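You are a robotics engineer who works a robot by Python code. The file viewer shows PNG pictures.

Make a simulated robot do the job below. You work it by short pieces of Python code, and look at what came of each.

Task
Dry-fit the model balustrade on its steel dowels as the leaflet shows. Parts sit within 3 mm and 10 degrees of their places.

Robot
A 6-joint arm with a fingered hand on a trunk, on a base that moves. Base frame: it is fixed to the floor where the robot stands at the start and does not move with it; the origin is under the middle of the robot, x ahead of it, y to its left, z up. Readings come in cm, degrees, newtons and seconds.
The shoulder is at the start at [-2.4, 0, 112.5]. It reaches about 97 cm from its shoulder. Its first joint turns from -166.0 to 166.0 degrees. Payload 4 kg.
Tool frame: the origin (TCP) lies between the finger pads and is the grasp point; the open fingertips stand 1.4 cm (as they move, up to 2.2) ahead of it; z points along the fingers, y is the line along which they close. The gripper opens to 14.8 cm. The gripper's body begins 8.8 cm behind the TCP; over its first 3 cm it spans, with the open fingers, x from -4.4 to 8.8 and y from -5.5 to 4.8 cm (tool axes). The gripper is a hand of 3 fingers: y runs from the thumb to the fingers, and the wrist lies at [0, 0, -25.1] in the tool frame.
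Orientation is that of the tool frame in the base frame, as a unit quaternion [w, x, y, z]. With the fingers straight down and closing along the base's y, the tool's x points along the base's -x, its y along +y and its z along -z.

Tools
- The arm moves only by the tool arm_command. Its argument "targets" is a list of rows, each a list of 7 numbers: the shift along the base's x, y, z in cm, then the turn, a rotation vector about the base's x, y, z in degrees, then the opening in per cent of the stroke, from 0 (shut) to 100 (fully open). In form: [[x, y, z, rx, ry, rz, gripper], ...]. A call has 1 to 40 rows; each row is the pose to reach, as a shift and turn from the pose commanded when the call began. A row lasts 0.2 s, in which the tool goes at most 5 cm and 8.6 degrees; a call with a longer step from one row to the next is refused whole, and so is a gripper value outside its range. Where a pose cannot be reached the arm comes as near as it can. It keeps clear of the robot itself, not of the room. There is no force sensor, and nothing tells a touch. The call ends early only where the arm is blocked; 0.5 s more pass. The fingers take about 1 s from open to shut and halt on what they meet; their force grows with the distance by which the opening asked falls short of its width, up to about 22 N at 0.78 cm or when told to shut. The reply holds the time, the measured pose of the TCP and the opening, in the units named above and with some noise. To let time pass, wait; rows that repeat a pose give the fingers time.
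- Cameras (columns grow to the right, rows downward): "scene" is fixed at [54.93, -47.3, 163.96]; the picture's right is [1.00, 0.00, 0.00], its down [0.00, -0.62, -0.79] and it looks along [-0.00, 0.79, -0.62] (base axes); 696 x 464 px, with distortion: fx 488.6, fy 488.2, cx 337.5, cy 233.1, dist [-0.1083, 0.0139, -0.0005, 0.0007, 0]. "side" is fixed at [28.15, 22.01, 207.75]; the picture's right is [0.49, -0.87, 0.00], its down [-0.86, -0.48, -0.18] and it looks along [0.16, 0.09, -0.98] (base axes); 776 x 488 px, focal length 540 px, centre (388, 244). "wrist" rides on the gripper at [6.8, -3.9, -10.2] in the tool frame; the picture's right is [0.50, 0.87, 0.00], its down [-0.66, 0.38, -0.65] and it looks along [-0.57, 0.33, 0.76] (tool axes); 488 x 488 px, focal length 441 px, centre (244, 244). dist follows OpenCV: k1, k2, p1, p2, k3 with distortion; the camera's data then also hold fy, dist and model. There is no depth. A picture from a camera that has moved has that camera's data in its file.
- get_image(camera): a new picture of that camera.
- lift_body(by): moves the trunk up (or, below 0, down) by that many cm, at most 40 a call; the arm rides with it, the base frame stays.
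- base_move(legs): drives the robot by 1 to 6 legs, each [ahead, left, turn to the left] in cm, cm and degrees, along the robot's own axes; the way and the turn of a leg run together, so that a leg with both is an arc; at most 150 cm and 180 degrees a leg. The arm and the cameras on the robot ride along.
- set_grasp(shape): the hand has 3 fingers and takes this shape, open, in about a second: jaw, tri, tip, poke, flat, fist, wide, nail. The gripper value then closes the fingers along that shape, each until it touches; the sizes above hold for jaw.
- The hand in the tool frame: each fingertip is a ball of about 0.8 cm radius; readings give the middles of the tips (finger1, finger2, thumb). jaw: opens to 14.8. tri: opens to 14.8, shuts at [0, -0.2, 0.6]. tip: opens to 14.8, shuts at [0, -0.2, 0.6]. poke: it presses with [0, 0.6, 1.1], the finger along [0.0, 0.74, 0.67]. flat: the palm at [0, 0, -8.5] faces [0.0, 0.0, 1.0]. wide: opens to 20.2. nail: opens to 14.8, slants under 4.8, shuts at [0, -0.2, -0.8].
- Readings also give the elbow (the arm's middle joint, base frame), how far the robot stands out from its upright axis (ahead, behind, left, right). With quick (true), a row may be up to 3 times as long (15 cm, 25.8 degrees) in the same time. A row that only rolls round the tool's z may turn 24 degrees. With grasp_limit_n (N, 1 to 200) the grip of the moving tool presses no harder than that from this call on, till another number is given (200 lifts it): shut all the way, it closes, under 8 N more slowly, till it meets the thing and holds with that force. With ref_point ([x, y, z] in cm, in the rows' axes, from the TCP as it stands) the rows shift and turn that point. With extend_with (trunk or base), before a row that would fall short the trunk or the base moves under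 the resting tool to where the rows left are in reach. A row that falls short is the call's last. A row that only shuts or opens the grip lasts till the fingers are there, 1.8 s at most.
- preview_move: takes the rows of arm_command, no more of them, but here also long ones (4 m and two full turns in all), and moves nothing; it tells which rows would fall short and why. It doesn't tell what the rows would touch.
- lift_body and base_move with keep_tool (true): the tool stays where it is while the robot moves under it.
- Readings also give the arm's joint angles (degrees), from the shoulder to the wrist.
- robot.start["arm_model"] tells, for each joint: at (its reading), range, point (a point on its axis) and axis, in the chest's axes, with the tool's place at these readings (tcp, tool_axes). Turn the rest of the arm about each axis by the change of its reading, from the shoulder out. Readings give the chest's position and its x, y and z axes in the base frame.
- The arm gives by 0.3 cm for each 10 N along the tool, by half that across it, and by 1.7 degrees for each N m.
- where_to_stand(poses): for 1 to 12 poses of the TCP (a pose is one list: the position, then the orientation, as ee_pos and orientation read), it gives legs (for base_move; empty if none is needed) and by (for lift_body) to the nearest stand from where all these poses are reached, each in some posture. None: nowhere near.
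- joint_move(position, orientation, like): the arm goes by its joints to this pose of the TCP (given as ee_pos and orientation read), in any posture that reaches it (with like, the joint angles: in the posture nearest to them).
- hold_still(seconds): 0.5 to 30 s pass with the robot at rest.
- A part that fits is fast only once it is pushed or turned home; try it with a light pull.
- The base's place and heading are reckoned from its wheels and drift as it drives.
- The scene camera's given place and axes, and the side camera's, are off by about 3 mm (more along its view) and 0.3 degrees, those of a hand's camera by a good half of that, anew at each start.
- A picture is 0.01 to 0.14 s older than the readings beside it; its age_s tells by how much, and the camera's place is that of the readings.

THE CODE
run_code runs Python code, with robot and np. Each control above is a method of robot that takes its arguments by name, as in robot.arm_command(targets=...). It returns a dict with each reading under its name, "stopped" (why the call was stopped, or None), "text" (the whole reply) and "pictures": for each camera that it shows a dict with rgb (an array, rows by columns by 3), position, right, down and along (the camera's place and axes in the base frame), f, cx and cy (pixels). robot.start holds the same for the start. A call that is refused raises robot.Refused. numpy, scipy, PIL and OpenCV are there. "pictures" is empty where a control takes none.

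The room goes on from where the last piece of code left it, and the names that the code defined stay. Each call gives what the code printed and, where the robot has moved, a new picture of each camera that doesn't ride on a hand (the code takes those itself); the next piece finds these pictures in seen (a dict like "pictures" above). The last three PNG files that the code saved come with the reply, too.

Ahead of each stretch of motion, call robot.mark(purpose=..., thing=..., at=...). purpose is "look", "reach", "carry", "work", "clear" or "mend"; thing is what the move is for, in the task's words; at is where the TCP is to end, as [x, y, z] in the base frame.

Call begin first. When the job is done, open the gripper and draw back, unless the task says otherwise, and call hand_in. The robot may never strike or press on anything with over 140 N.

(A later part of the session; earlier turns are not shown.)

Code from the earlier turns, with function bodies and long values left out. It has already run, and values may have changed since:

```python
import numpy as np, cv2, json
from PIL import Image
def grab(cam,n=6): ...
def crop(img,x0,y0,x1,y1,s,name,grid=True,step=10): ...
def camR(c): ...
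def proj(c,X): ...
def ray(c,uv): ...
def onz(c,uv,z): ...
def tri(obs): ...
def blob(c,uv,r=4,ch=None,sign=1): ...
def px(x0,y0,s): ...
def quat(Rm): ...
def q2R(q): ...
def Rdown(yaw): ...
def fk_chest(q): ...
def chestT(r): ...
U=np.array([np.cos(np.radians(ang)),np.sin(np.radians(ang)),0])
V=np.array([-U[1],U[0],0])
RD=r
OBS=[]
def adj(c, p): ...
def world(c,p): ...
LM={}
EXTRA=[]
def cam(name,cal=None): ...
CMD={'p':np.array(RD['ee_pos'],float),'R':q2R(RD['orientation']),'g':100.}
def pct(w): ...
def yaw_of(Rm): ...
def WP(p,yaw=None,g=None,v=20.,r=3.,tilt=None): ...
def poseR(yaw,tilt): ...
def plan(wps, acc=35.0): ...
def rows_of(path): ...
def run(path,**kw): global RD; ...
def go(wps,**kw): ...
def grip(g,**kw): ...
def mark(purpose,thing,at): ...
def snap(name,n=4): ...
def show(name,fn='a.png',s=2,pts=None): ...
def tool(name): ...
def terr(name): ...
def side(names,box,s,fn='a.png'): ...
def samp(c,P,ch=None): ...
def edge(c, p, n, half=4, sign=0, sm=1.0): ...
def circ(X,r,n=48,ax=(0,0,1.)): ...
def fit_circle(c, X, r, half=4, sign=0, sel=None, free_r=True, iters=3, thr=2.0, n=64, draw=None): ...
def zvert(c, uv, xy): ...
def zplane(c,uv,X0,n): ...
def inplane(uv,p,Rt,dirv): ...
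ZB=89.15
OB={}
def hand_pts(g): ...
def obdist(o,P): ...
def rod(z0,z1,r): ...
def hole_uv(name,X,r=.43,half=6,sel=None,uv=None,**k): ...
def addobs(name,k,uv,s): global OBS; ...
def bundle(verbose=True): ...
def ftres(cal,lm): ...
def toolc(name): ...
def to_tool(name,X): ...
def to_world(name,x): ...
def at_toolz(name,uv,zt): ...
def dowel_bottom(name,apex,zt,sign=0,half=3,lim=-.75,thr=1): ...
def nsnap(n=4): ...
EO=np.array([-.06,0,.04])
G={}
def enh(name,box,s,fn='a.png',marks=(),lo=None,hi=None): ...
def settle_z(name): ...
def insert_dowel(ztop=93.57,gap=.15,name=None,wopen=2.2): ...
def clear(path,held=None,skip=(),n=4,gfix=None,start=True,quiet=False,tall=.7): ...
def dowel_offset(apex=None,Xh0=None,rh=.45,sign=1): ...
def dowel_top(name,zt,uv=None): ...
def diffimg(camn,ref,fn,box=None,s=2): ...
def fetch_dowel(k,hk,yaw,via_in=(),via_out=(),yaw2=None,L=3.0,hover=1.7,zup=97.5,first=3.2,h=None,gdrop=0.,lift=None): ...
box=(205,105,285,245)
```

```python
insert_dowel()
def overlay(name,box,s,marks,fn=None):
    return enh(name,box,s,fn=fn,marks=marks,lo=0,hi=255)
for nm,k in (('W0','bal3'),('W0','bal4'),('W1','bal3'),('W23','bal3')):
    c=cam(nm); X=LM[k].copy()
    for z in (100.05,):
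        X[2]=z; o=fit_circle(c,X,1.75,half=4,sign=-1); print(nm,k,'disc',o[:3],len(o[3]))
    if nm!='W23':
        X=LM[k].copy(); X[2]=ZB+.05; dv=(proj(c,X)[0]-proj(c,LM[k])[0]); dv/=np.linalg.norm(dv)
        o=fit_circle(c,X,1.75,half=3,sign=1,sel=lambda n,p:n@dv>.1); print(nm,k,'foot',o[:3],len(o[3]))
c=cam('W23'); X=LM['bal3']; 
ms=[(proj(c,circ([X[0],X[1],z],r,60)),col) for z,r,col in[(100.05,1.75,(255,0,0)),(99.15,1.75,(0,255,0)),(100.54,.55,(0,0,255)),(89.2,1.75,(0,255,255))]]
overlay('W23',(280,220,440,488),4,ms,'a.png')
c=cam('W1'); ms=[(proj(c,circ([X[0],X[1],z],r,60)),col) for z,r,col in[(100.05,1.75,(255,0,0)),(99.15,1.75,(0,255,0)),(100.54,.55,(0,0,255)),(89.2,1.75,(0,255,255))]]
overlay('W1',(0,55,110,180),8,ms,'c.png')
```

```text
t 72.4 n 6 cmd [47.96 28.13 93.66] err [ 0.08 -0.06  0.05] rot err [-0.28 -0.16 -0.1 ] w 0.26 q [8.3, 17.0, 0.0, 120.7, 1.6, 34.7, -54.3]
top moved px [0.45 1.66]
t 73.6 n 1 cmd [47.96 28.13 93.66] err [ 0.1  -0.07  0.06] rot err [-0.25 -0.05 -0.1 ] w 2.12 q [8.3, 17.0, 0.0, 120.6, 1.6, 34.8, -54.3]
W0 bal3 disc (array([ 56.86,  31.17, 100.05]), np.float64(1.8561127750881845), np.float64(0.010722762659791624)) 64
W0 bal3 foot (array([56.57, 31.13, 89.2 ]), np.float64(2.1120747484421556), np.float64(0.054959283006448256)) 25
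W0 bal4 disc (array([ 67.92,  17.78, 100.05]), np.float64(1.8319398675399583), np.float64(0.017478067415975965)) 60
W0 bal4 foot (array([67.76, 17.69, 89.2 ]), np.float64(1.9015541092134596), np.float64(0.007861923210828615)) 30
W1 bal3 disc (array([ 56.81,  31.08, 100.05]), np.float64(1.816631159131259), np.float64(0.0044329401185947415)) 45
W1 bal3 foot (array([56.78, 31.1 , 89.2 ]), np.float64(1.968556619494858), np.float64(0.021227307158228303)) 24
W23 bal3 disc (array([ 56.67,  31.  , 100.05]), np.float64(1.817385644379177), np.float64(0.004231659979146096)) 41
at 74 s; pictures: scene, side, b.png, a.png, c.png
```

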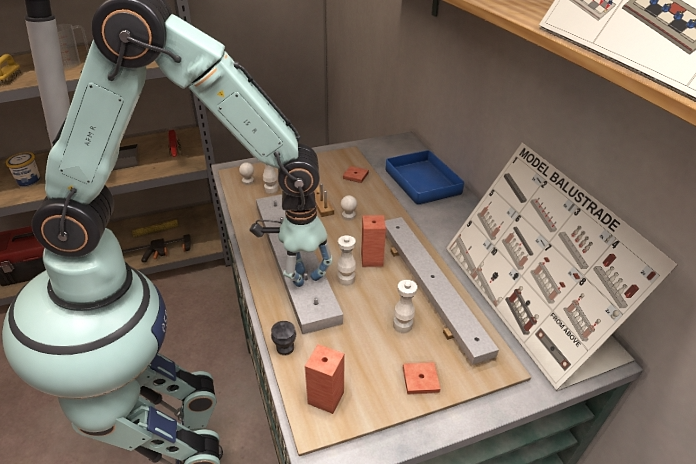

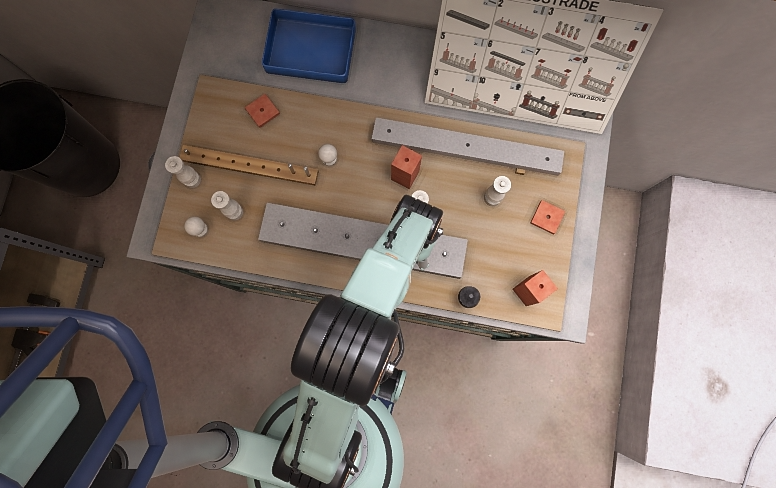

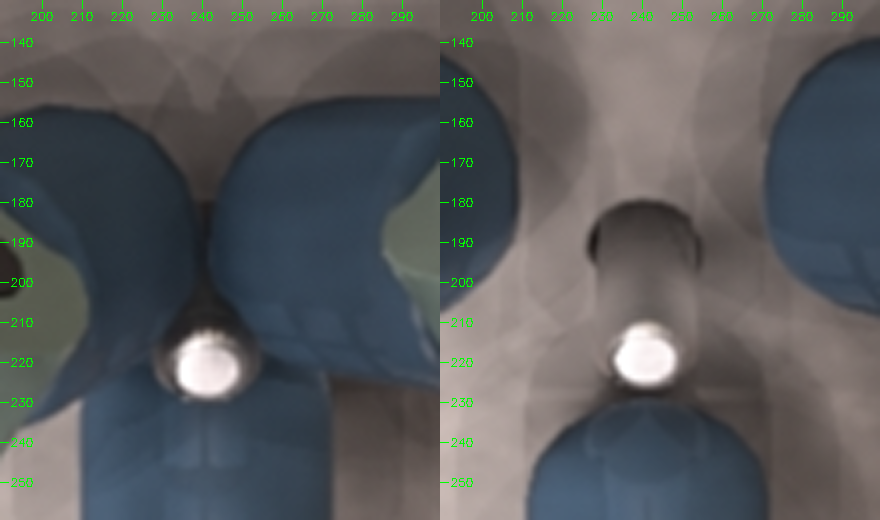

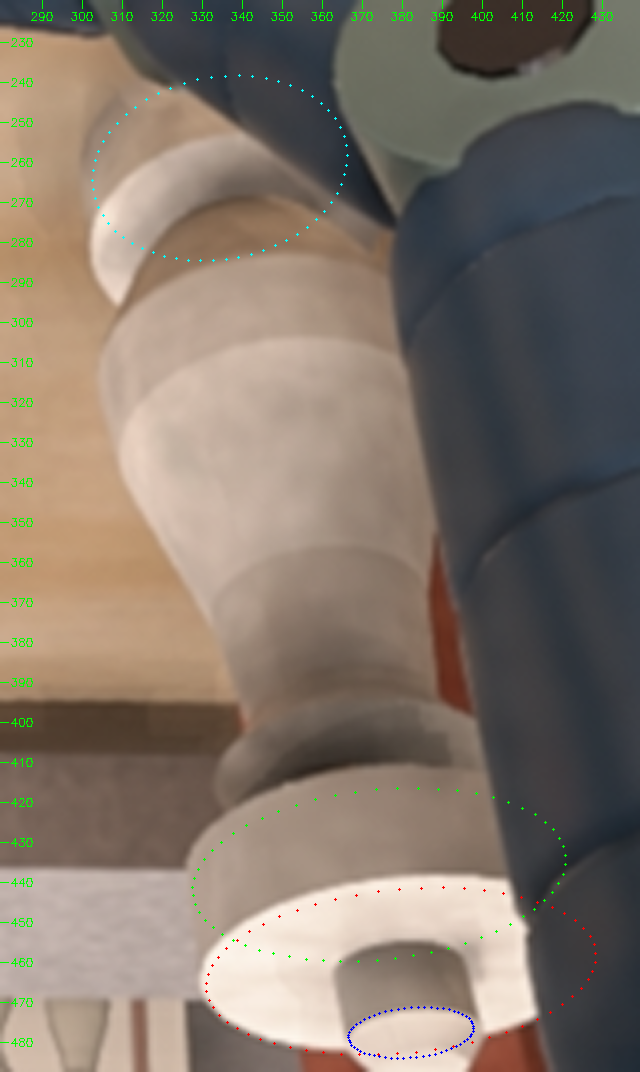

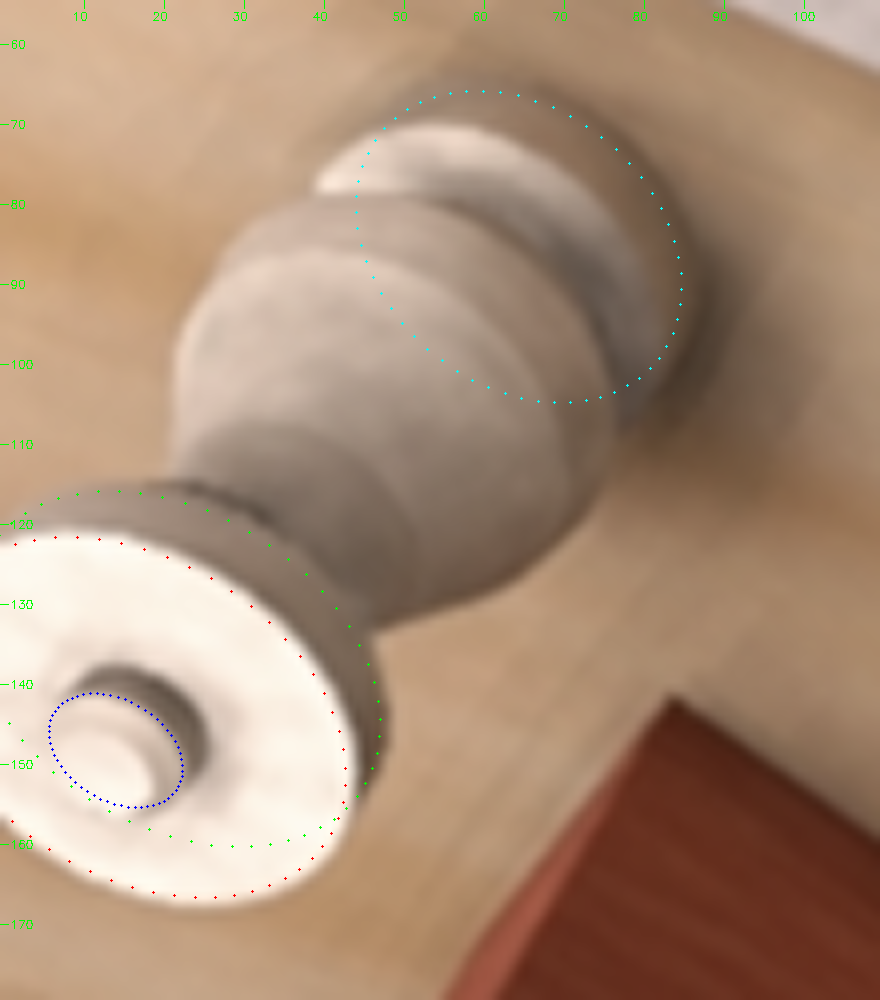

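```python
for nm,ks in (('W11',['h2','h3']),('W15',['h3','h4']),('W19',['h4','h5']),('W23',['h5','h6']),('W24',['h6','h5']),('W28',['h5'])):
    for k in ks:
        u=proj(cam(nm),LM[k])[0]
        if not(15<u[0]<473 and 15<u[1]<170): continue
        o=hole_uv(nm,LM[k],half=6,r=.45,sel=lambda n,p:n[1]<.5,thr=1); print(nm,k,o[0],o[1]-LM[k],round(o[2],3),round(o[3],3))
        if abs(o[2]-.45)<.03: addobs(nm,k,o[0],.2)
for nm,k in (('W0','bal3'),('W0','bal4'),('W1','bal3'),('W23','bal3')):
    c=cam(nm); X=LM[k].copy(); X[2]=100.05; o=fit_circle(c,X,1.8,half=4,sign=-1); addobs(nm,'disc'+k[-1],proj(c,o[0])[0],.3)
    LM['disc'+k[-1]]=o[0]
for nm in 'SD':
    for i in '1234':
        c=cam(nm); X=LM['bal'+i].copy(); X[2]=100.05
        o=fit_circle(c,X,1.8,half=2,sign=-1,thr=3,n=32); print(nm,i,o[:3],len(o[3])); LM.setdefault('disc'+i,o[0]); addobs(nm,'disc'+i,proj(c,o[0])[0],.3)
EXTRA.append(lambda cal,lm:np.array([lm['disc'+i][2]-lm['pA'][2] for i in '1234'])/.03)
OBS=[o for o in OBS if o[1] not in('bal1','bal2','bal3','bal4') ]
_b=bundle
for i in '1234':
    for nm in 'SD': OBS.append((nm,'bal'+i,proj(cam(nm),LM['bal'+i])[0],3.))
sl=bundle()
for n in ['h%d'%i for i in range(1,7)]+['disc%d'%i for i in range(1,5)]+['pA','pB','cA','cB','r1','r2','r3','k6']: print(n,LM[n],sl[n],'uv',round(LM[n]@U,2),round(LM[n]@V,2))
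```

```text
W11 h2 [241.15 148.18] [-0.04 -0.07  0.  ] 0.453 0.005
W11 h3 [43.24 82.78] [-0.04 -0.05  0.  ] 0.451 0.002
W15 h3 [242.45 143.3 ] [-0.07  0.02  0.  ] 0.456 0.003
W15 h4 [46.29 58.99] [-0.08  0.05  0.  ] 0.451 0.003
W19 h4 [243.91 147.44] [-0.17 -0.    0.  ] 0.459 0.003
W19 h5 [48.44 64.36] [-0.17  0.01  0.  ] 0.449 0.003
W23 h5 [380.84 131.4 ] [-0.12 -0.14  0.  ] 0.455 0.004
W23 h6 [178.6  130.24] [-0.12 -0.08  0.  ] 0.451 0.002
W24 h6 [241.59 149.16] [-0.19 -0.03  0.  ] 0.455 0.004
W24 h5 [442.57 150.38] [-0.19 -0.05  0.  ] 0.453 0.003
W28 h5 [239.38 143.52] [-0.08 -0.24  0.  ] 0.454 0.004
S 1 (array([ 38.06,  79.22, 100.05]), np.float64(1.8371674731521208), np.float64(0.021825235199563153)) 30
S 2 (array([ 36.41,  66.82, 100.05]), np.float64(1.7834487411416895), np.float64(0.03874283326816862)) 32
S 3 (array([ 56.78,  31.11, 100.05]), np.float64(1.8005908891692104), np.float64(0.012507859914072297)) 32
S 4 (array([ 67.85,  17.79, 100.05]), np.float64(1.7906726215380262), np.float64(0.0113953454056692)) 32
D 1 (array([ 38.09,  79.29, 100.05]), np.float64(1.8094236370749632), np.float64(0.015501575372176214)) 32
D 2 (array([ 36.44,  66.85, 100.05]), np.float64(1.8171746836884808), np.float64(0.012282638641612196)) 32
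D 3 (array([ 56.8 ,  31.1 , 100.05]), np.float64(1.7971193524580649), np.float64(0.01217507963140057)) 32
D 4 (array([ 67.85,  17.72, 100.05]), np.float64(1.8129182896314573), np.float64(0.010208793238950053)) 32
cost 44.28746175592819 450
he [ 0.09 -0.03 -0.24  0.13 -0.14  0.05] [0.03 0.05 0.12 0.08 0.07 0.06]
S [-0.06  0.14 -0.04 -0.21  0.01  0.38] 
D [ 0.06  0.11 -0.24 -0.08 -0.01  0.13] 
w [ 0.17  0.64 -0.07] [0.09 0.08 0.09]
W0 [ 0.    0.    0.01 -0.01  0.01 -0.03] 
W1 [ 0.01 -0.03 -0.06  0.04  0.01 -0.01] 
W2 [ 0.04 -0.01 -0.   -0.    0.04  0.02] 
W3 [-0.03 -0.03  0.01  0.01 -0.01 -0.01] 
W5 [-0.06 -0.05  0.01  0.04 -0.05  0.  ] 
W6 [ 0.03  0.04  0.05 -0.02  0.   -0.05] 
W11 [ 0.06  0.01  0.01 -0.01  0.03  0.02] 
W15 [-0.01 -0.03 -0.02  0.02 -0.01  0.02] 
W19 [-0.05  0.06 -0.03 -0.03 -0.04  0.  ] 
W23 [ 0.01  0.03 -0.03  0.    0.01  0.04] 
W24 [-0.06  0.01  0.06 -0.02 -0.06 -0.  ] 
W28 [ 0.11 -0.    0.    0.    0.06  0.01] 
h1 [38.83 55.08 92.16] [0.07 0.05 0.11] uv 54.58 39.53
h2 [41.23 47.98 92.15] [0.07 0.05 0.11] uv 54.55 32.04
h3 [43.48 41.35 92.15] [0.07 0.05 0.11] uv 54.53 25.04
h4 [45.71 34.72 92.16] [0.07 0.05 0.11] uv 54.5 18.04
h5 [47.95 28.1  92.14] [0.07 0.05 0.11] uv 54.47 11.06
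h6 [50.35 20.99 92.14] [0.07 0.05 0.11] uv 54.43 3.55
disc1 [ 38.01  79.25 100.16] [0.1  0.1  0.11] uv 61.63 62.67
disc2 [ 36.32  66.8  100.16] [0.09 0.09 0.11] uv 56.0 51.44
disc3 [ 56.6   30.97 100.18] [0.07 0.05 0.11] uv 63.58 10.97
disc4 [ 67.63  17.58 100.16] [0.09 0.07 0.11] uv 69.68 -5.27
pA [ 62.59  37.38 100.16] [0.07 0.05 0.11] uv 71.32 15.09
pB [ 52.66   1.13 100.15] [0.08 0.06 0.11] uv 50.18 -15.99
cA [59.93 73.88 90.34] [0.09 0.07 0.12] uv 80.63 50.48
cB [69.58  4.72 90.35] [0.09 0.07 0.12] uv 67.36 -18.07
r1 [69.07 45.24 92.55] [0.08 0.06 0.12] uv 80.0 20.43
r2 [74.82 28.18 92.55] [0.09 0.06 0.12] uv 79.92 2.42
r3 [80.55 11.12 92.55] [0.1  0.07 0.12] uv 79.81 -15.57
k6 [48.28 66.18 90.65] [0.08 0.05 0.11] uv 67.12 46.97
at 74 s; pictures: none, as the robot has not moved
```

```python
ZB=89.3; ZT=92.15; ZD=ZT+1.48; ZP=100.16
H=np.array([LM['h%d'%i] for i in range(1,7)]); dv=H[0]-H[5]; dv[2]=0; V=dv/np.linalg.norm(dv); U=np.array([V[1],-V[0],0]); ang=np.degrees(np.arctan2(U[1],U[0]))
HC=H.mean(0); HC[2]=ZT
HO={i+1:HC+V*o for i,o in enumerate((18,10.5,3.5,-3.5,-10.5,-18))}
print(ang,[ (HO[i+1]-H[i]).round(2) for i in range(6)])
for k in list(OB):
    if k[0]=='e': del OB[k]
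for i in range(1,7): OB['e%d'%i]=('cyl',HO[i][:2].copy(),.4,ZD)
for i in '1234': OB['bal'+i]=('cyl',LM['disc'+i][:2].copy(),1.9,ZP); OB['balt'+i]=('cyl',LM['disc'+i][:2].copy(),.6,ZP+.8)
for k in ('pA','pB'): OB[k]=('cyl',LM[k][:2].copy(),3.2,ZP)
OB['board']=OB['board'][:-1]+(ZB,); OB['base']=OB['base'][:-1]+(ZT,)
EO=np.array([-.04,-.02,.05])
def reach_bal(i,yaw,via=(),first=3.2,w=5.2):
    d=LM['disc%d'%i]; g=np.array([d[0],d[1],ZP+.1])-EO
    path=plan([WP(CMD['p']+[0,0,first],v=12,r=2)]+list(via)+[WP(g+[0,0,3.6],yaw=yaw,g=pct(w),r=2.),WP(g+[0,0,1.2],v=9,r=.3),WP(g,v=4)])
    m=clear(path,n=6,tall=.3)
    return path,g,m
path,g,m=reach_bal(3,-11,first=9.5)
print(m)
if m>0:
    mark('reach','baluster',g); run(path); a=nsnap(); show(a,'a.png',pts={})
    c=cam(a); o=fit_circle(c,LM['disc3'],1.8,half=6,sign=-1); print(o[:3],len(o[3]),to_tool(a,o[0]),RD['fingertips'])
```

```text
18.664387223430577 [array([ 0.  ,  0.01, -0.01]), array([-0.,  0., -0.]), array([-0.01,  0.  , -0.  ]), array([-0.  ,  0.  , -0.01]), array([ 0.  , -0.01,  0.01]), array([ 0.01, -0.01,  0.01])]
clear: hand-base 0.1@0, hand-e5 0.6@0, hand-bal3 0.6@9, hand-pA 1.0@10, hand-balt3 1.2@6, hand-e4 2.1@0
0.05999999999999661
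t 75.9 n 10 cmd [ 56.64  30.99 100.21] err [-0.21  0.02  0.08] rot err [-0.11  0.01 -0.25] w 5.01 q [6.1, 21.0, 0.0, 99.3, 0.7, 52.0, -71.1]
(array([ 56.7 ,  30.97, 100.18]), np.float64(1.8101005046469247), np.float64(0.002596988582081596)) 62 [-0.08  0.01  0.15] [[2.97, 1.72, 0.53], [-2.84, 1.72, 0.62], [0.01, -3.34, 0.58]]
at 76 s; pictures: scene, side, a.png
```

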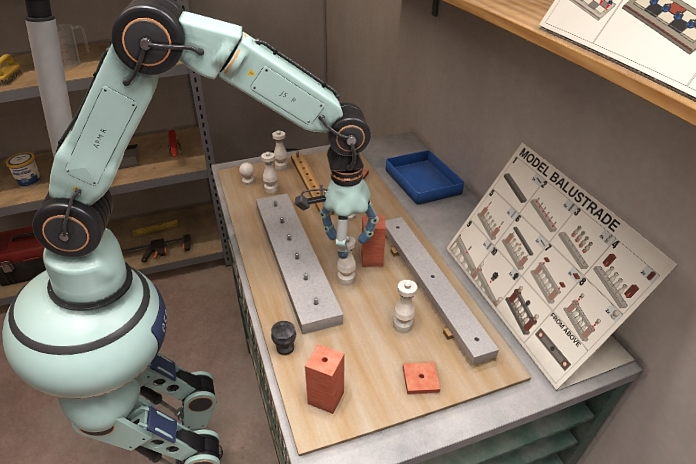

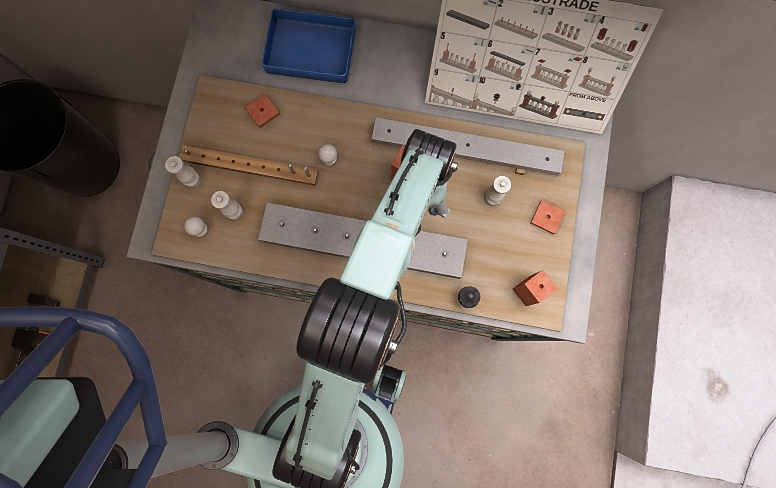

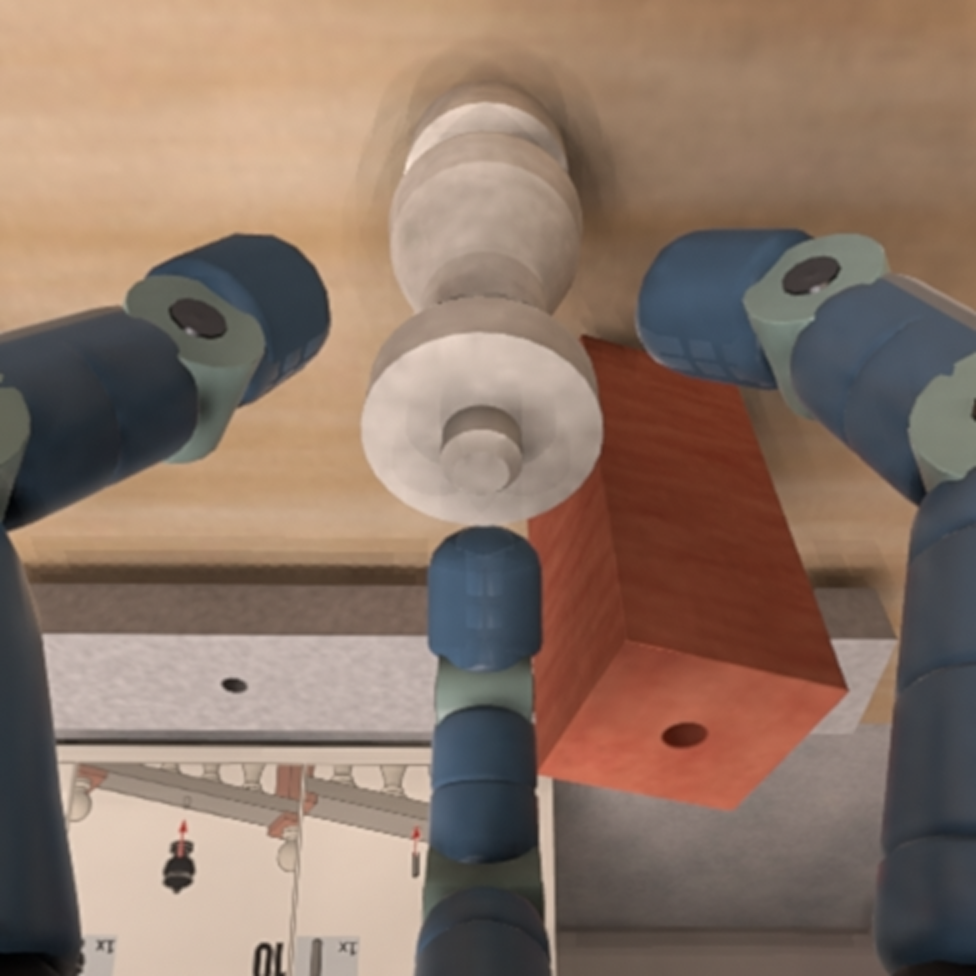

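```python
G['pre']=a; settle_z(a); c=cam(a)
Xd=fit_circle(c,LM['disc3'],1.8,half=6,sign=-1)[0]
def arc_z(c,xy,r,z0,sign,half=3,lim=-.55):
    P=proj(c,circ(np.r_[xy,z0],r,96)); ctr=proj(c,np.r_[xy,z0])[0]; zs=[]
    for p in P:
        n=(p-ctr)/np.linalg.norm(p-ctr)
        if n[1]>lim: continue
        e,m=edge(c,p,n,half,sign)
        if m<1: continue
        d=ray(c,e); o=c['position'][:2]-xy; A=d[:2]@d[:2]; B=2*o@d[:2]; Cc=o@o-r*r
        if B*B-4*A*Cc<0: continue
        t=(-B-np.sqrt(B*B-4*A*Cc))/(2*A); zs.append((c['position']+t*d)[2])
    return np.array(zs)
for r_ in (1.8,1.9):
    print(r_,arc_z(c,Xd[:2],r_,90.6,-1)[::3]); print(arc_z(c,Xd[:2],r_,89.3,1)[::3])
ms=[(proj(c,circ([Xd[0],Xd[1],z],r,60)),col) for z,r,col in[(90.6,1.8,(255,0,0)),(89.3,1.8,(0,255,0))]]
box=(190,25,300,110); Image.fromarray(np.vstack([enh(a,box,8,fn=None),enh(a,box,8,fn=None,marks=ms)])).save('a.png')
```

```text
1.8 [90.4  90.41 90.38 90.37 90.31 90.25 90.   90.18 90.3  90.39]
[89.45]
1.9 [90.75 90.74 90.7  90.71 90.69 90.71 90.67 90.75 90.73 90.75]
[88.9  89.   88.92 88.87 89.06 88.85 89.18 89.13 88.9 ]
at 76 s; pictures: a.png
```

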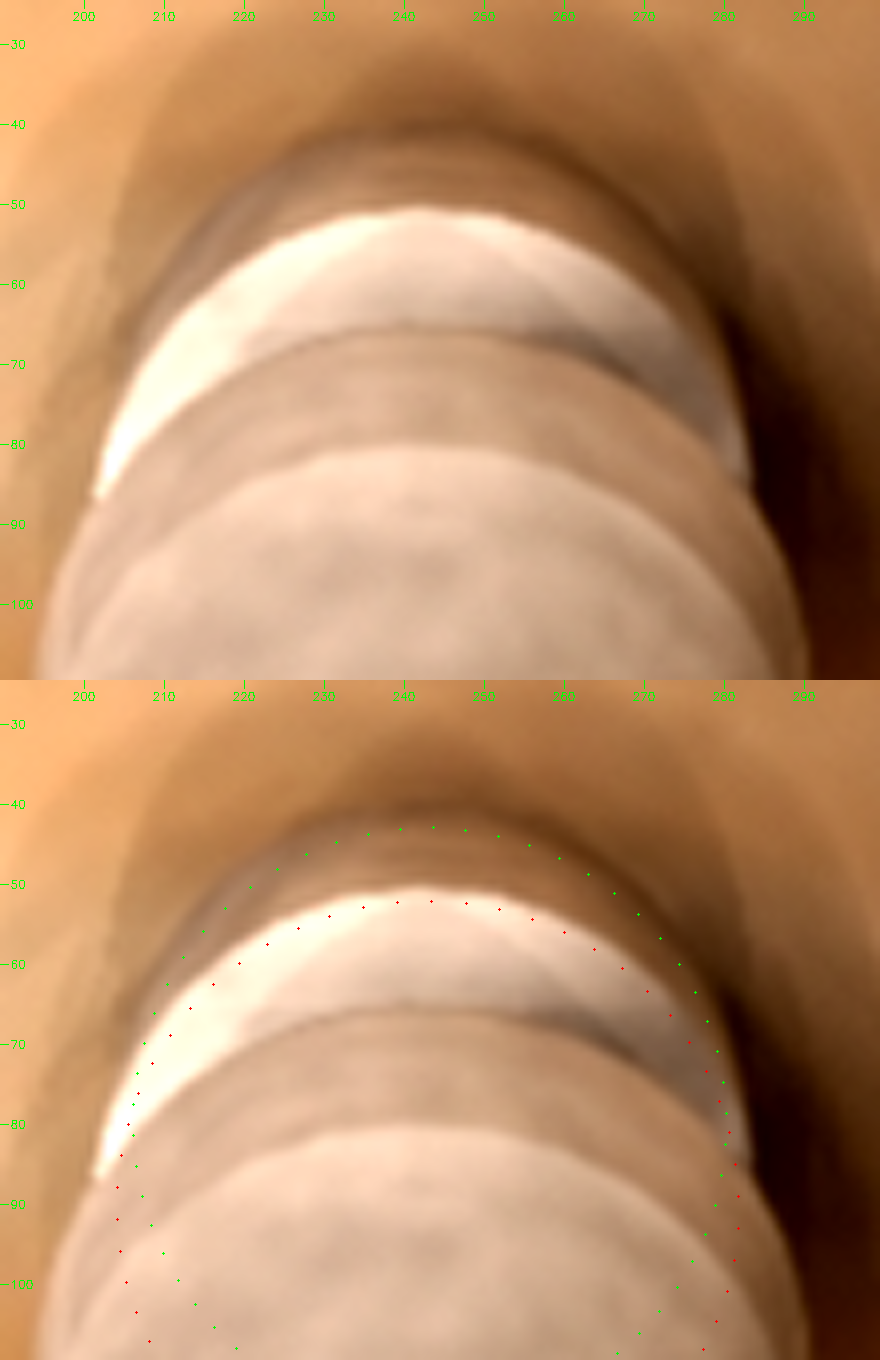

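```python
def bal_held(): return np.array([[x,y,z,.95] for z in np.linspace(.9,10.0,8) for x,y in [(1,0),(-1,0),(0,1),(0,-1),(.7,.7),(-.7,.7),(.7,-.7),(-.7,-.7)]])
def bal_pose(nm,ztop=None):
    # disc centre and foot-ring centre in the tool frame
    ztop=G['ztop'] if ztop is None else ztop; c=cam(nm)
    o=fit_circle(c,to_world(nm,[0,0,ztop]),1.8,half=8,sign=-1,free_r=False,thr=3); t=to_tool(nm,o[0])
    f=fit_circle(c,to_world(nm,[t[0],t[1],ztop+9.44]),1.9,half=6,sign=-1,sel=lambda n,p:n[1]<-.1,free_r=False,thr=3); b=to_tool(nm,f[0])
    return t,b,(round(o[2],3),len(o[3]),round(f[2],3),len(f[3]))
def take_bal(i,hi,yaw2,via=(),hover=.8,lift=5.6):
    G['ztop']=CMD['p'][2]+EO[2]-ZP; G['hi']=hi
    grip(0,grasp_limit_n=15); a=nsnap(); settle_z(a); t,b,q=bal_pose(a); print(a,'gripped',t,b,q,RD['fingertips'])
    if not 2.9<RD['width']<3.9: raise RuntimeError('grip')
    del OB['bal%d'%i],OB['balt%d'%i]
    if np.linalg.norm(b[:2])>.6: b=np.zeros(3)
    off=Rdown(yaw2)@np.r_[b[:2],0]; zb=G['ztop']+ZP-ZB
    q=np.array([HO[hi][0]-off[0],HO[hi][1]-off[1],ZD+hover+zb])-EO
    path=plan([WP(CMD['p']+[0,0,1.],v=5,r=.1),WP(CMD['p']+[0,0,lift+.8],v=12,r=2.)]+list(via)+[WP(q+[0,0,1.3],yaw=yaw2,v=16,r=1.5),WP(q,v=6)],acc=25)
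    if clear(path,bal_held(),skip=['board'],gfix=pct(3.6))<0: raise RuntimeError('path')
    mark('carry','baluster',[q[0],q[1],ZT+zb]); run(path)
    G['hov']=nsnap(6); settle_z(G['hov']); G['zb']=zb
print(bal_pose(a,CMD['p'][2]+EO[2]-ZP))
take_bal(3,4,-11)
print(bal_pose(G['hov']))
show(G['hov'],'a.png',pts={str(i):HO[i]+[0,0,1.48] for i in HO})
```

```text
(array([-0.05, -0.01,  0.1 ]), array([-0.02,  0.03,  9.54]), (np.float64(0.003), 62, np.float64(0.004), 28))
t 77.4 n 1 cmd [ 56.64  30.99 100.21] err [-0.24 -0.    0.05] rot err [-0.24 -0.09 -0.25] w 3.1 q [6.1, 21.0, 0.0, 99.4, 0.7, 51.9, -71.1]
W32 gripped [-0.11  0.07  0.1 ] [-0.07  0.07  9.54] (np.float64(0.011), 62, np.float64(0.004), 28) [[1.95, 1.01, 0.64], [-2.08, 1.19, 0.66], [0.02, -2.15, 0.58]]
clear: held-e4 0.8@9, hand-pA 1.3@0, held-base 2.2@9, held-pA 3.6@0
t 79.6 n 9 cmd [ 45.67  34.69 105.34] err [-0.11  0.1   0.14] rot err [-0.24 -0.09 -0.25] w 3.01 q [-1.8, 3.8, 0.0, 116.1, -0.7, 52.4, -62.4]
(array([-0.09,  0.09,  0.1 ]), array([-0.03,  0.08,  9.54]), (np.float64(0.008), 49, np.float64(0.005), 27))
at 80 s; pictures: scene, side, a.png
```

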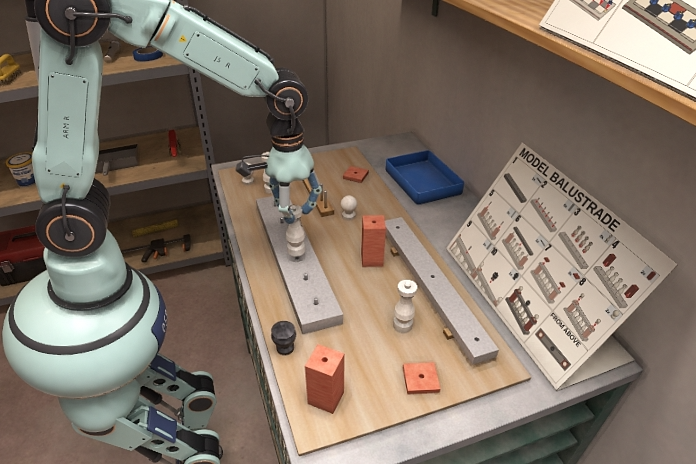

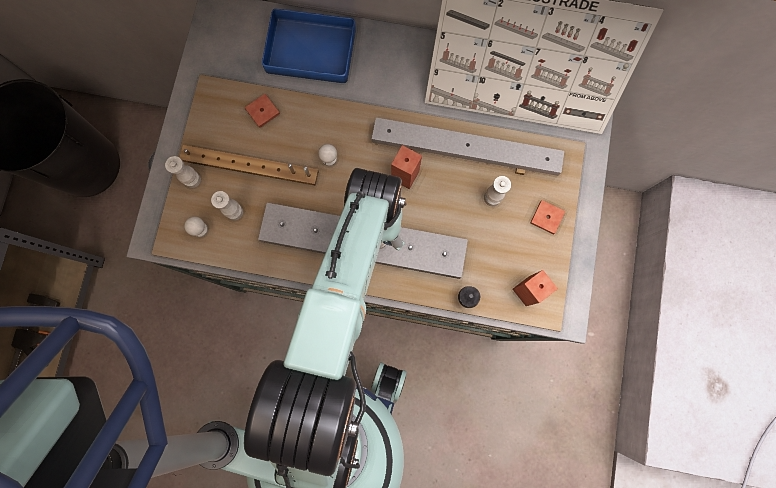

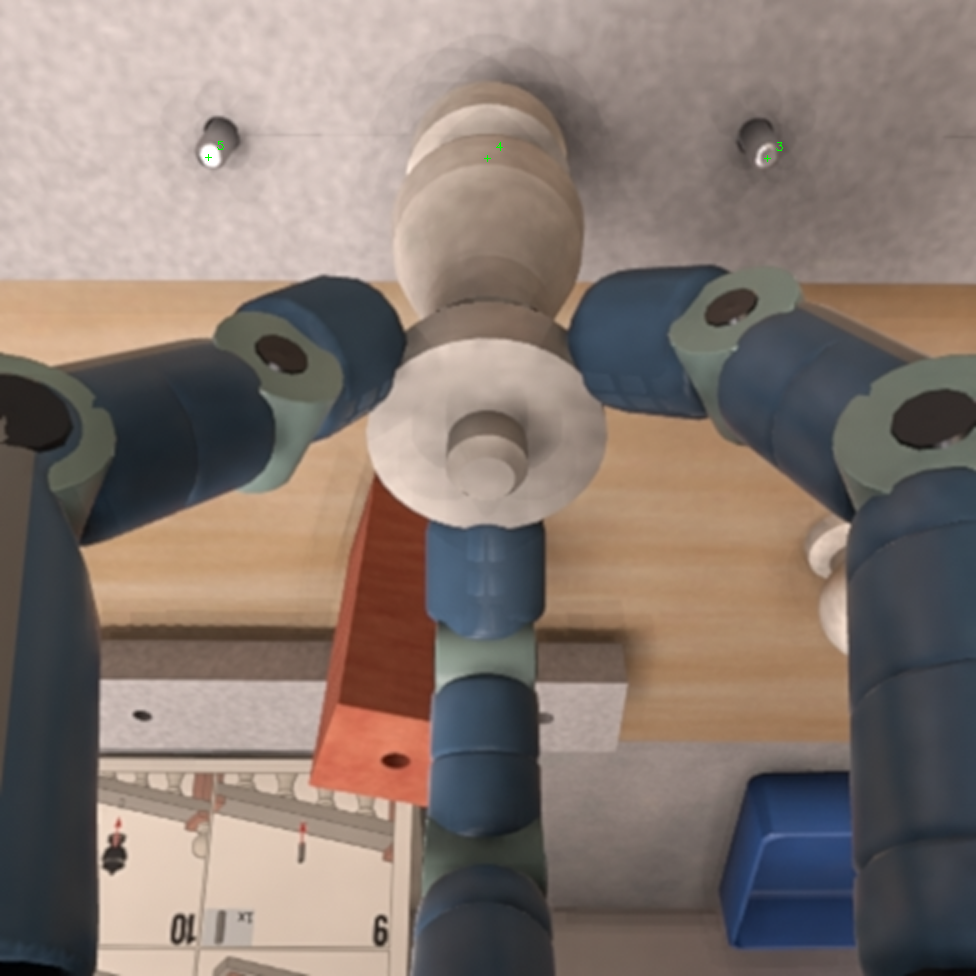

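```python
def ref_shift(nm,refs):
    c=cam(nm); sh=[]; ms=[]
    for i in refs:
        u0=proj(c,HO[i])[0]; dv=u0-proj(c,HO[i]+[0,0,1.5])[0]; dv/=np.linalg.norm(dv)
        o=fit_circle(c,HO[i],.45,half=4,sign=1,sel=lambda n,p:n@dv>-.05,free_r=False,thr=2,n=48); sh.append(o[0]-HO[i]); print('ref',i,o[0]-HO[i],round(o[2],3),len(o[3]))
        ms+=[(proj(c,circ(o[0],.45,16)),(0,255,0)),(proj(c,circ(o[0]+[0,0,1.48],.24,10)),(255,0,0))]
    return np.mean(sh,0),ms
def bal_offset(refs):
    nm=G['hov']; c=cam(nm); t,b,q=bal_pose(nm); sh,ms=ref_shift(nm,refs)
    T_,B_=to_world(nm,t),to_world(nm,b); F_=B_+(B_-T_)*1.42/9.44; tg=HO[G['hi']]+sh
    G['corr']=(tg-F_)[:2]; G['t']=t; G['b']=b; print('top',t,'ring',b,q,'foot',F_,'lean',(T_-F_)[:2],'corr',G['corr'])
    ms+=[(proj(c,circ(B_,1.9,48)),(0,0,255)),(proj(c,circ(T_,1.8,48)),(0,0,255))]
    enh(nm,(70,25,420,130),4,'a.png',marks=ms,lo=0,hi=230)
bal_offset([3,5])
```

```text
ref 3 [-0.06 -0.02  0.  ] 0.008 25
ref 5 [-0.06 -0.01  0.  ] 0.007 25
top [-0.09  0.09  0.1 ] ring [-0.03  0.08  9.54] (np.float64(0.008), 49, np.float64(0.005), 27) foot [45.63 34.72 94.39] lean [0.06 0.08] corr [ 0.02 -0.02]
at 80 s; pictures: a.png
```

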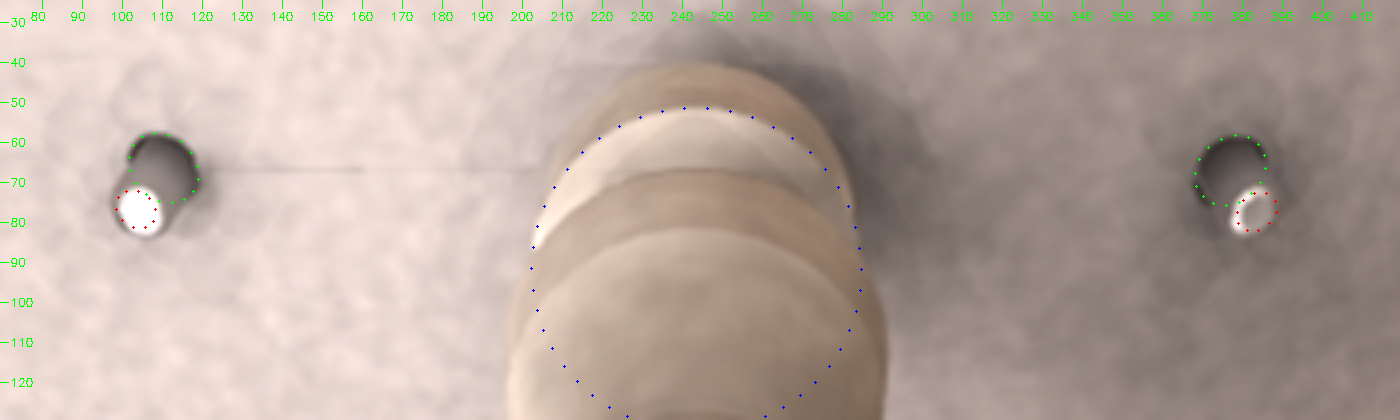

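```python
def lower_bal(check=True):
    p=CMD['p'].copy(); p[:2]+=G['corr']; zs=ZT+G['zb']-EO[2]
    if check:
        go([WP([p[0],p[1],zs+1.75],v=3,r=.1),WP([p[0],p[1],zs+.85],v=2)]); a=nsnap(); settle_z(a); t,b,q=bal_pose(a); print('entered',t-G['t'],b-G['b'],q)
        if np.linalg.norm(t-G['t'])>.15 or np.linalg.norm(b-G['b'])>.25: show(a,'a.png',pts={}); raise RuntimeError('rode up')
        go([WP([p[0],p[1],zs-.03],v=2)])
    else: go([WP([p[0],p[1],zs+1.75],v=3,r=.1),WP([p[0],p[1],zs-.03],v=2)])
    a=nsnap(); settle_z(a); t,b,q=bal_pose(a); print('down',t-G['t'],b-G['b'],q)
    if np.linalg.norm(t-G['t'])>.2 or np.linalg.norm(b-G['b'])>.3: show(a,'a.png',pts={}); raise RuntimeError('rode up')
    mark('clear','baluster',CMD['p']+[0,0,3.5]); grip(pct(5.2)); r=nsnap(); settle_z(r); t2,b2,q=bal_pose(r); print('released',t2-t,b2-b,q,'top',to_world(r,t2),'ring',to_world(r,b2),HO[G['hi']])
    G['rel']=r; show(r,'b.png',pts={},s=2)
    hi=G['hi']; OB['balS%d'%hi]=('cyl',HO[hi][:2].copy(),1.9,ZT+ZP-ZB); OB['baltS%d'%hi]=('cyl',HO[hi][:2].copy(),.6,ZT+ZP-ZB+.8); del OB['e%d'%hi]
lower_bal()
Sx=grab('scene',4); crop(Sx['rgb'],260,170,340,290,8,'a.png')
```

```text
t 80.7 n 4 cmd [ 45.69  34.67 103.91] err [-0.08 -0.02  0.08] rot err [-0.24 -0.09 -0.25] w 3.01 q [-1.8, 5.1, 0.0, 117.1, -0.7, 50.2, -62.4]
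entered [0. 0. 0.] [ 0.01 -0.    0.  ] (np.float64(0.005), 48, np.float64(0.005), 28)
t 81.6 n 3 cmd [ 45.69  34.67 103.03] err [-0.06 -0.11  0.23] rot err [-0.24 -0.09 -0.25] w 3.01 q [-1.6, 5.7, 0.0, 117.7, -0.6, 48.9, -62.6]
down [-0.02  0.01  0.  ] [ 0.01  0.08 -0.  ] (np.float64(0.009), 49, np.float64(0.003), 29)
t 82.6 n 1 cmd [ 45.69  34.67 103.03] err [-0.07 -0.1   0.14] rot err [-0.24 -0.09 -0.25] w 5.22 q [-1.6, 5.8, 0.0, 117.8, -0.7, 48.8, -62.5]
released [-0.05  0.05 -0.  ] [-0.03  0.03 -0.  ] (np.float64(0.02), 51, np.float64(0.006), 28) top [ 45.82  34.81 103.01] ring [45.75 34.81 93.57] [45.71 34.72 92.15]
at 83 s; pictures: scene, side, b.png, a.png
```

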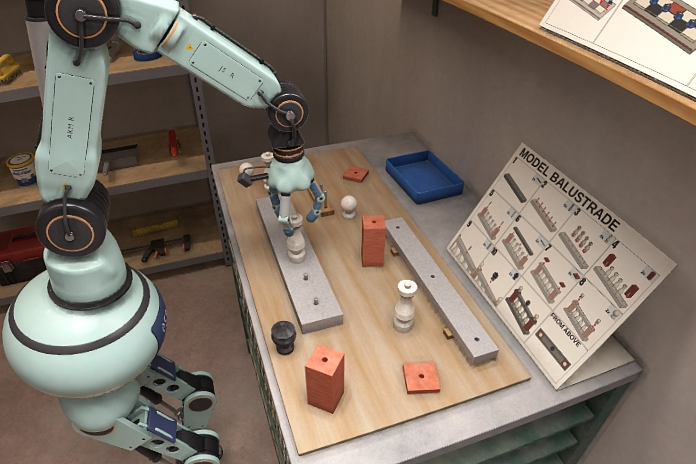

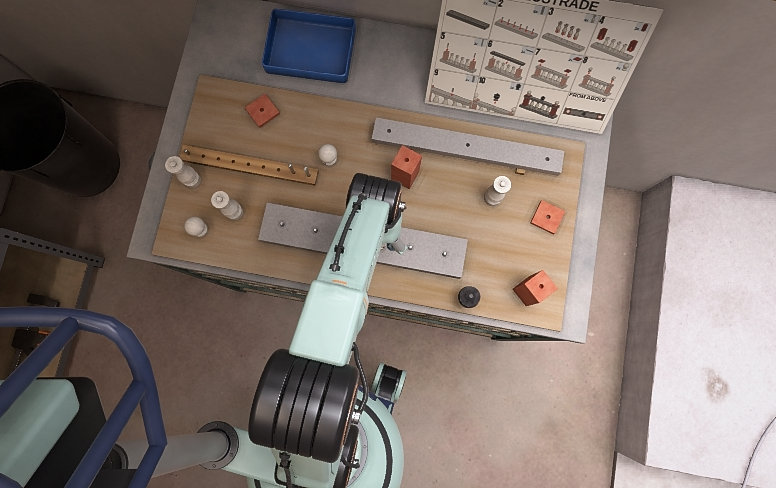

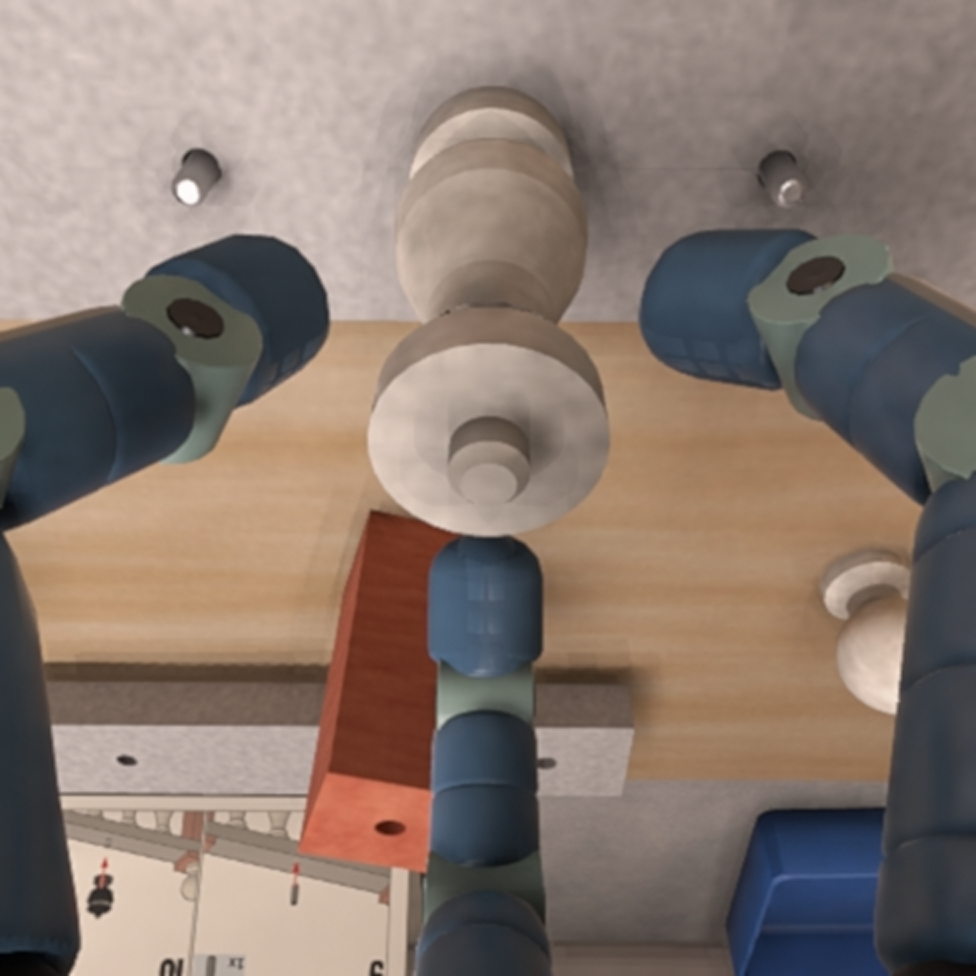

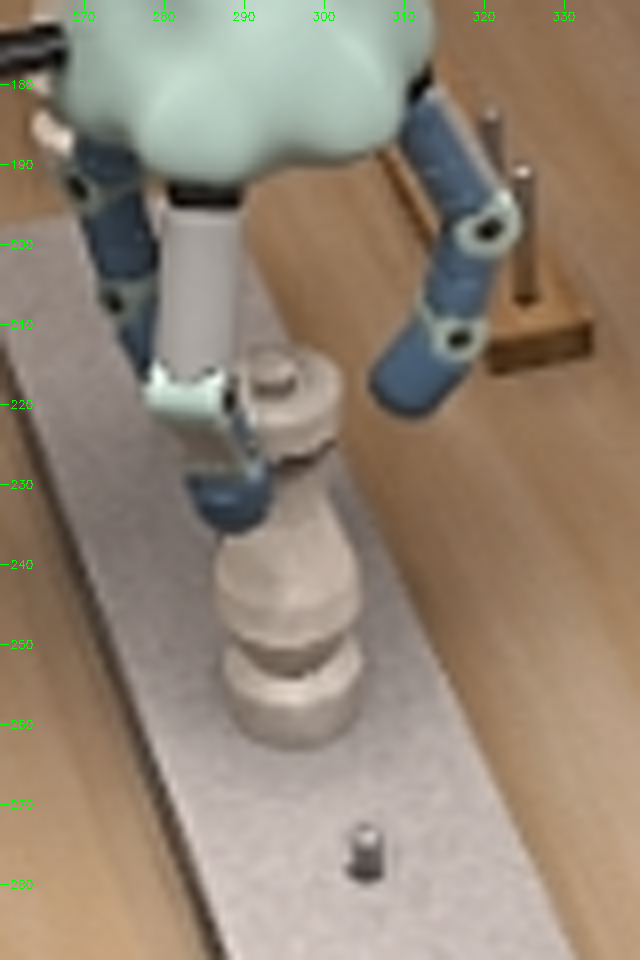

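```python
def fetch_bal(i,hi,yaw,yaw2,refs,via_in=(),via_out=(),first=3.8):
    path,g,m=reach_bal(i,yaw,via_in,first=first)
    if m<0: raise RuntimeError('path')
    mark('reach','baluster',g); run(path); a=nsnap(); settle_z(a); t,b,q=bal_pose(a,CMD['p'][2]+EO[2]-ZP); print('before grip',t,b,q)
    if np.linalg.norm(t[:2])>.3 or q[1]<35: show(a,'a.png',pts={}); raise RuntimeError('off')
    take_bal(i,hi,yaw2,via_out); bal_offset(refs)
fetch_bal(4,5,-11,-11,[6],via_in=[WP([56,27,106.5],r=5)])
```

```text
clear: hand-balS4 0.6@0, hand-bal4 0.6@11, hand-baltS4 1.3@2, hand-balt4 1.9@10, hand-rail 7.5@12, hand-pA 7.5@4
t 85.4 n 12 cmd [ 67.67  17.6  100.21] err [-0.07 -0.05  0.03] rot err [-0.11  0.01 -0.25] w 5.15 q [20.5, 37.0, 0.0, 71.4, 2.7, 64.4, -86.1]
Traceback (most recent call last):
  File "code46", line 8, in <module>
    fetch_bal(4,5,-11,-11,[6],via_in=[WP([56,27,106.5],r=5)])
    ~~~~~~~~~^^^^^^^^^^^^^^^^^^^^^^^^^^^^^^^^^^^^^^^^^^^^^^^^
  File "code46", line 5, in fetch_bal
    mark('reach','baluster',g); run(path); a=nsnap(); settle_z(a); t,b,q=bal_pose(a,CMD['p'][2]+EO[2]-ZP); print('before grip',t,b,q)
                                                                         ~~~~~~~~^^^^^^^^^^^^^^^^^^^^^^^^
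  File "code43", line 7, in bal_pose
    f=fit_circle(c,to_world(nm,[t[0],t[1],ztop+9.44]),1.9,half=6,sign=-1,sel=lambda n,p:n[1]<-.1,free_r=False,thr=3); b=to_tool(nm,f[0])
  File "code17", line 30, in fit_circle
    Q=np.array([onz(c,e,X[2]) for e in E])[:,:2]
      ~~~~~~~~~~~~~~~~~~~~~~~~~~~~~~~~~~~~^^^^^^
IndexError: too many indices for array: array is 1-dimensional, but 2 were indexed
at 85 s; pictures: scene, side
```

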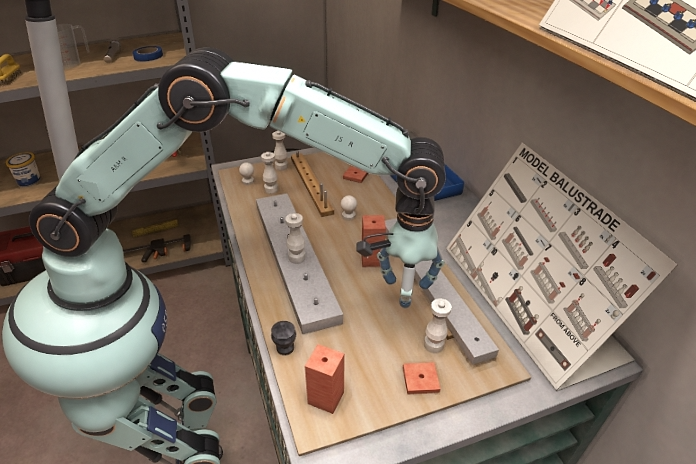

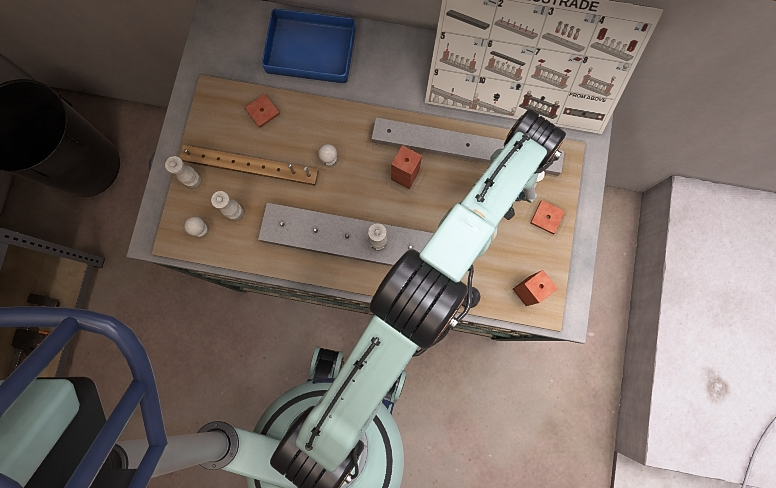

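```python
a=nsnap(); show(a,'a.png')
Sx=grab('scene',4); crop(Sx['rgb'],350,230,510,400,6,'b.png')
Dx=grab('side',4); crop(Dx['rgb'],470,120,600,250,7,'c.png')
print(RD['text'])
```

```text
t: 85.4
ee_pos: [67.6, 17.55, 100.24]
orientation: [0.0, 0.098, 0.995, -0.001]
width: 5.15
shape: jaw
fingertips: [[2.98, 1.75, 0.56], [-2.85, 1.64, 0.59], [-0.03, -3.36, 0.64]]
joint angles: [20.5, 37.0, 0.0, 71.4, 2.7, 64.4, -86.1]
elbow: [34.8, 21.84, 136.52]
joints allow a turn about the tool's z of: [250.0, -80.0]
trunk travel left (down, up): [-27.5, 4.2]
robot x, y, heading: [8.31, 24.35, 14.1]
stands out: [62.7, 27.8, 35.2, 27.9]
chest position: [3.45, 22.93, 112.93]
chest axes: [[0.9608, 0.2435, -0.1323], [-0.2456, 0.9694, 0.0], [0.1283, 0.0325, 0.9912]]
at 85 s; pictures: a.png, b.png, c.png
```

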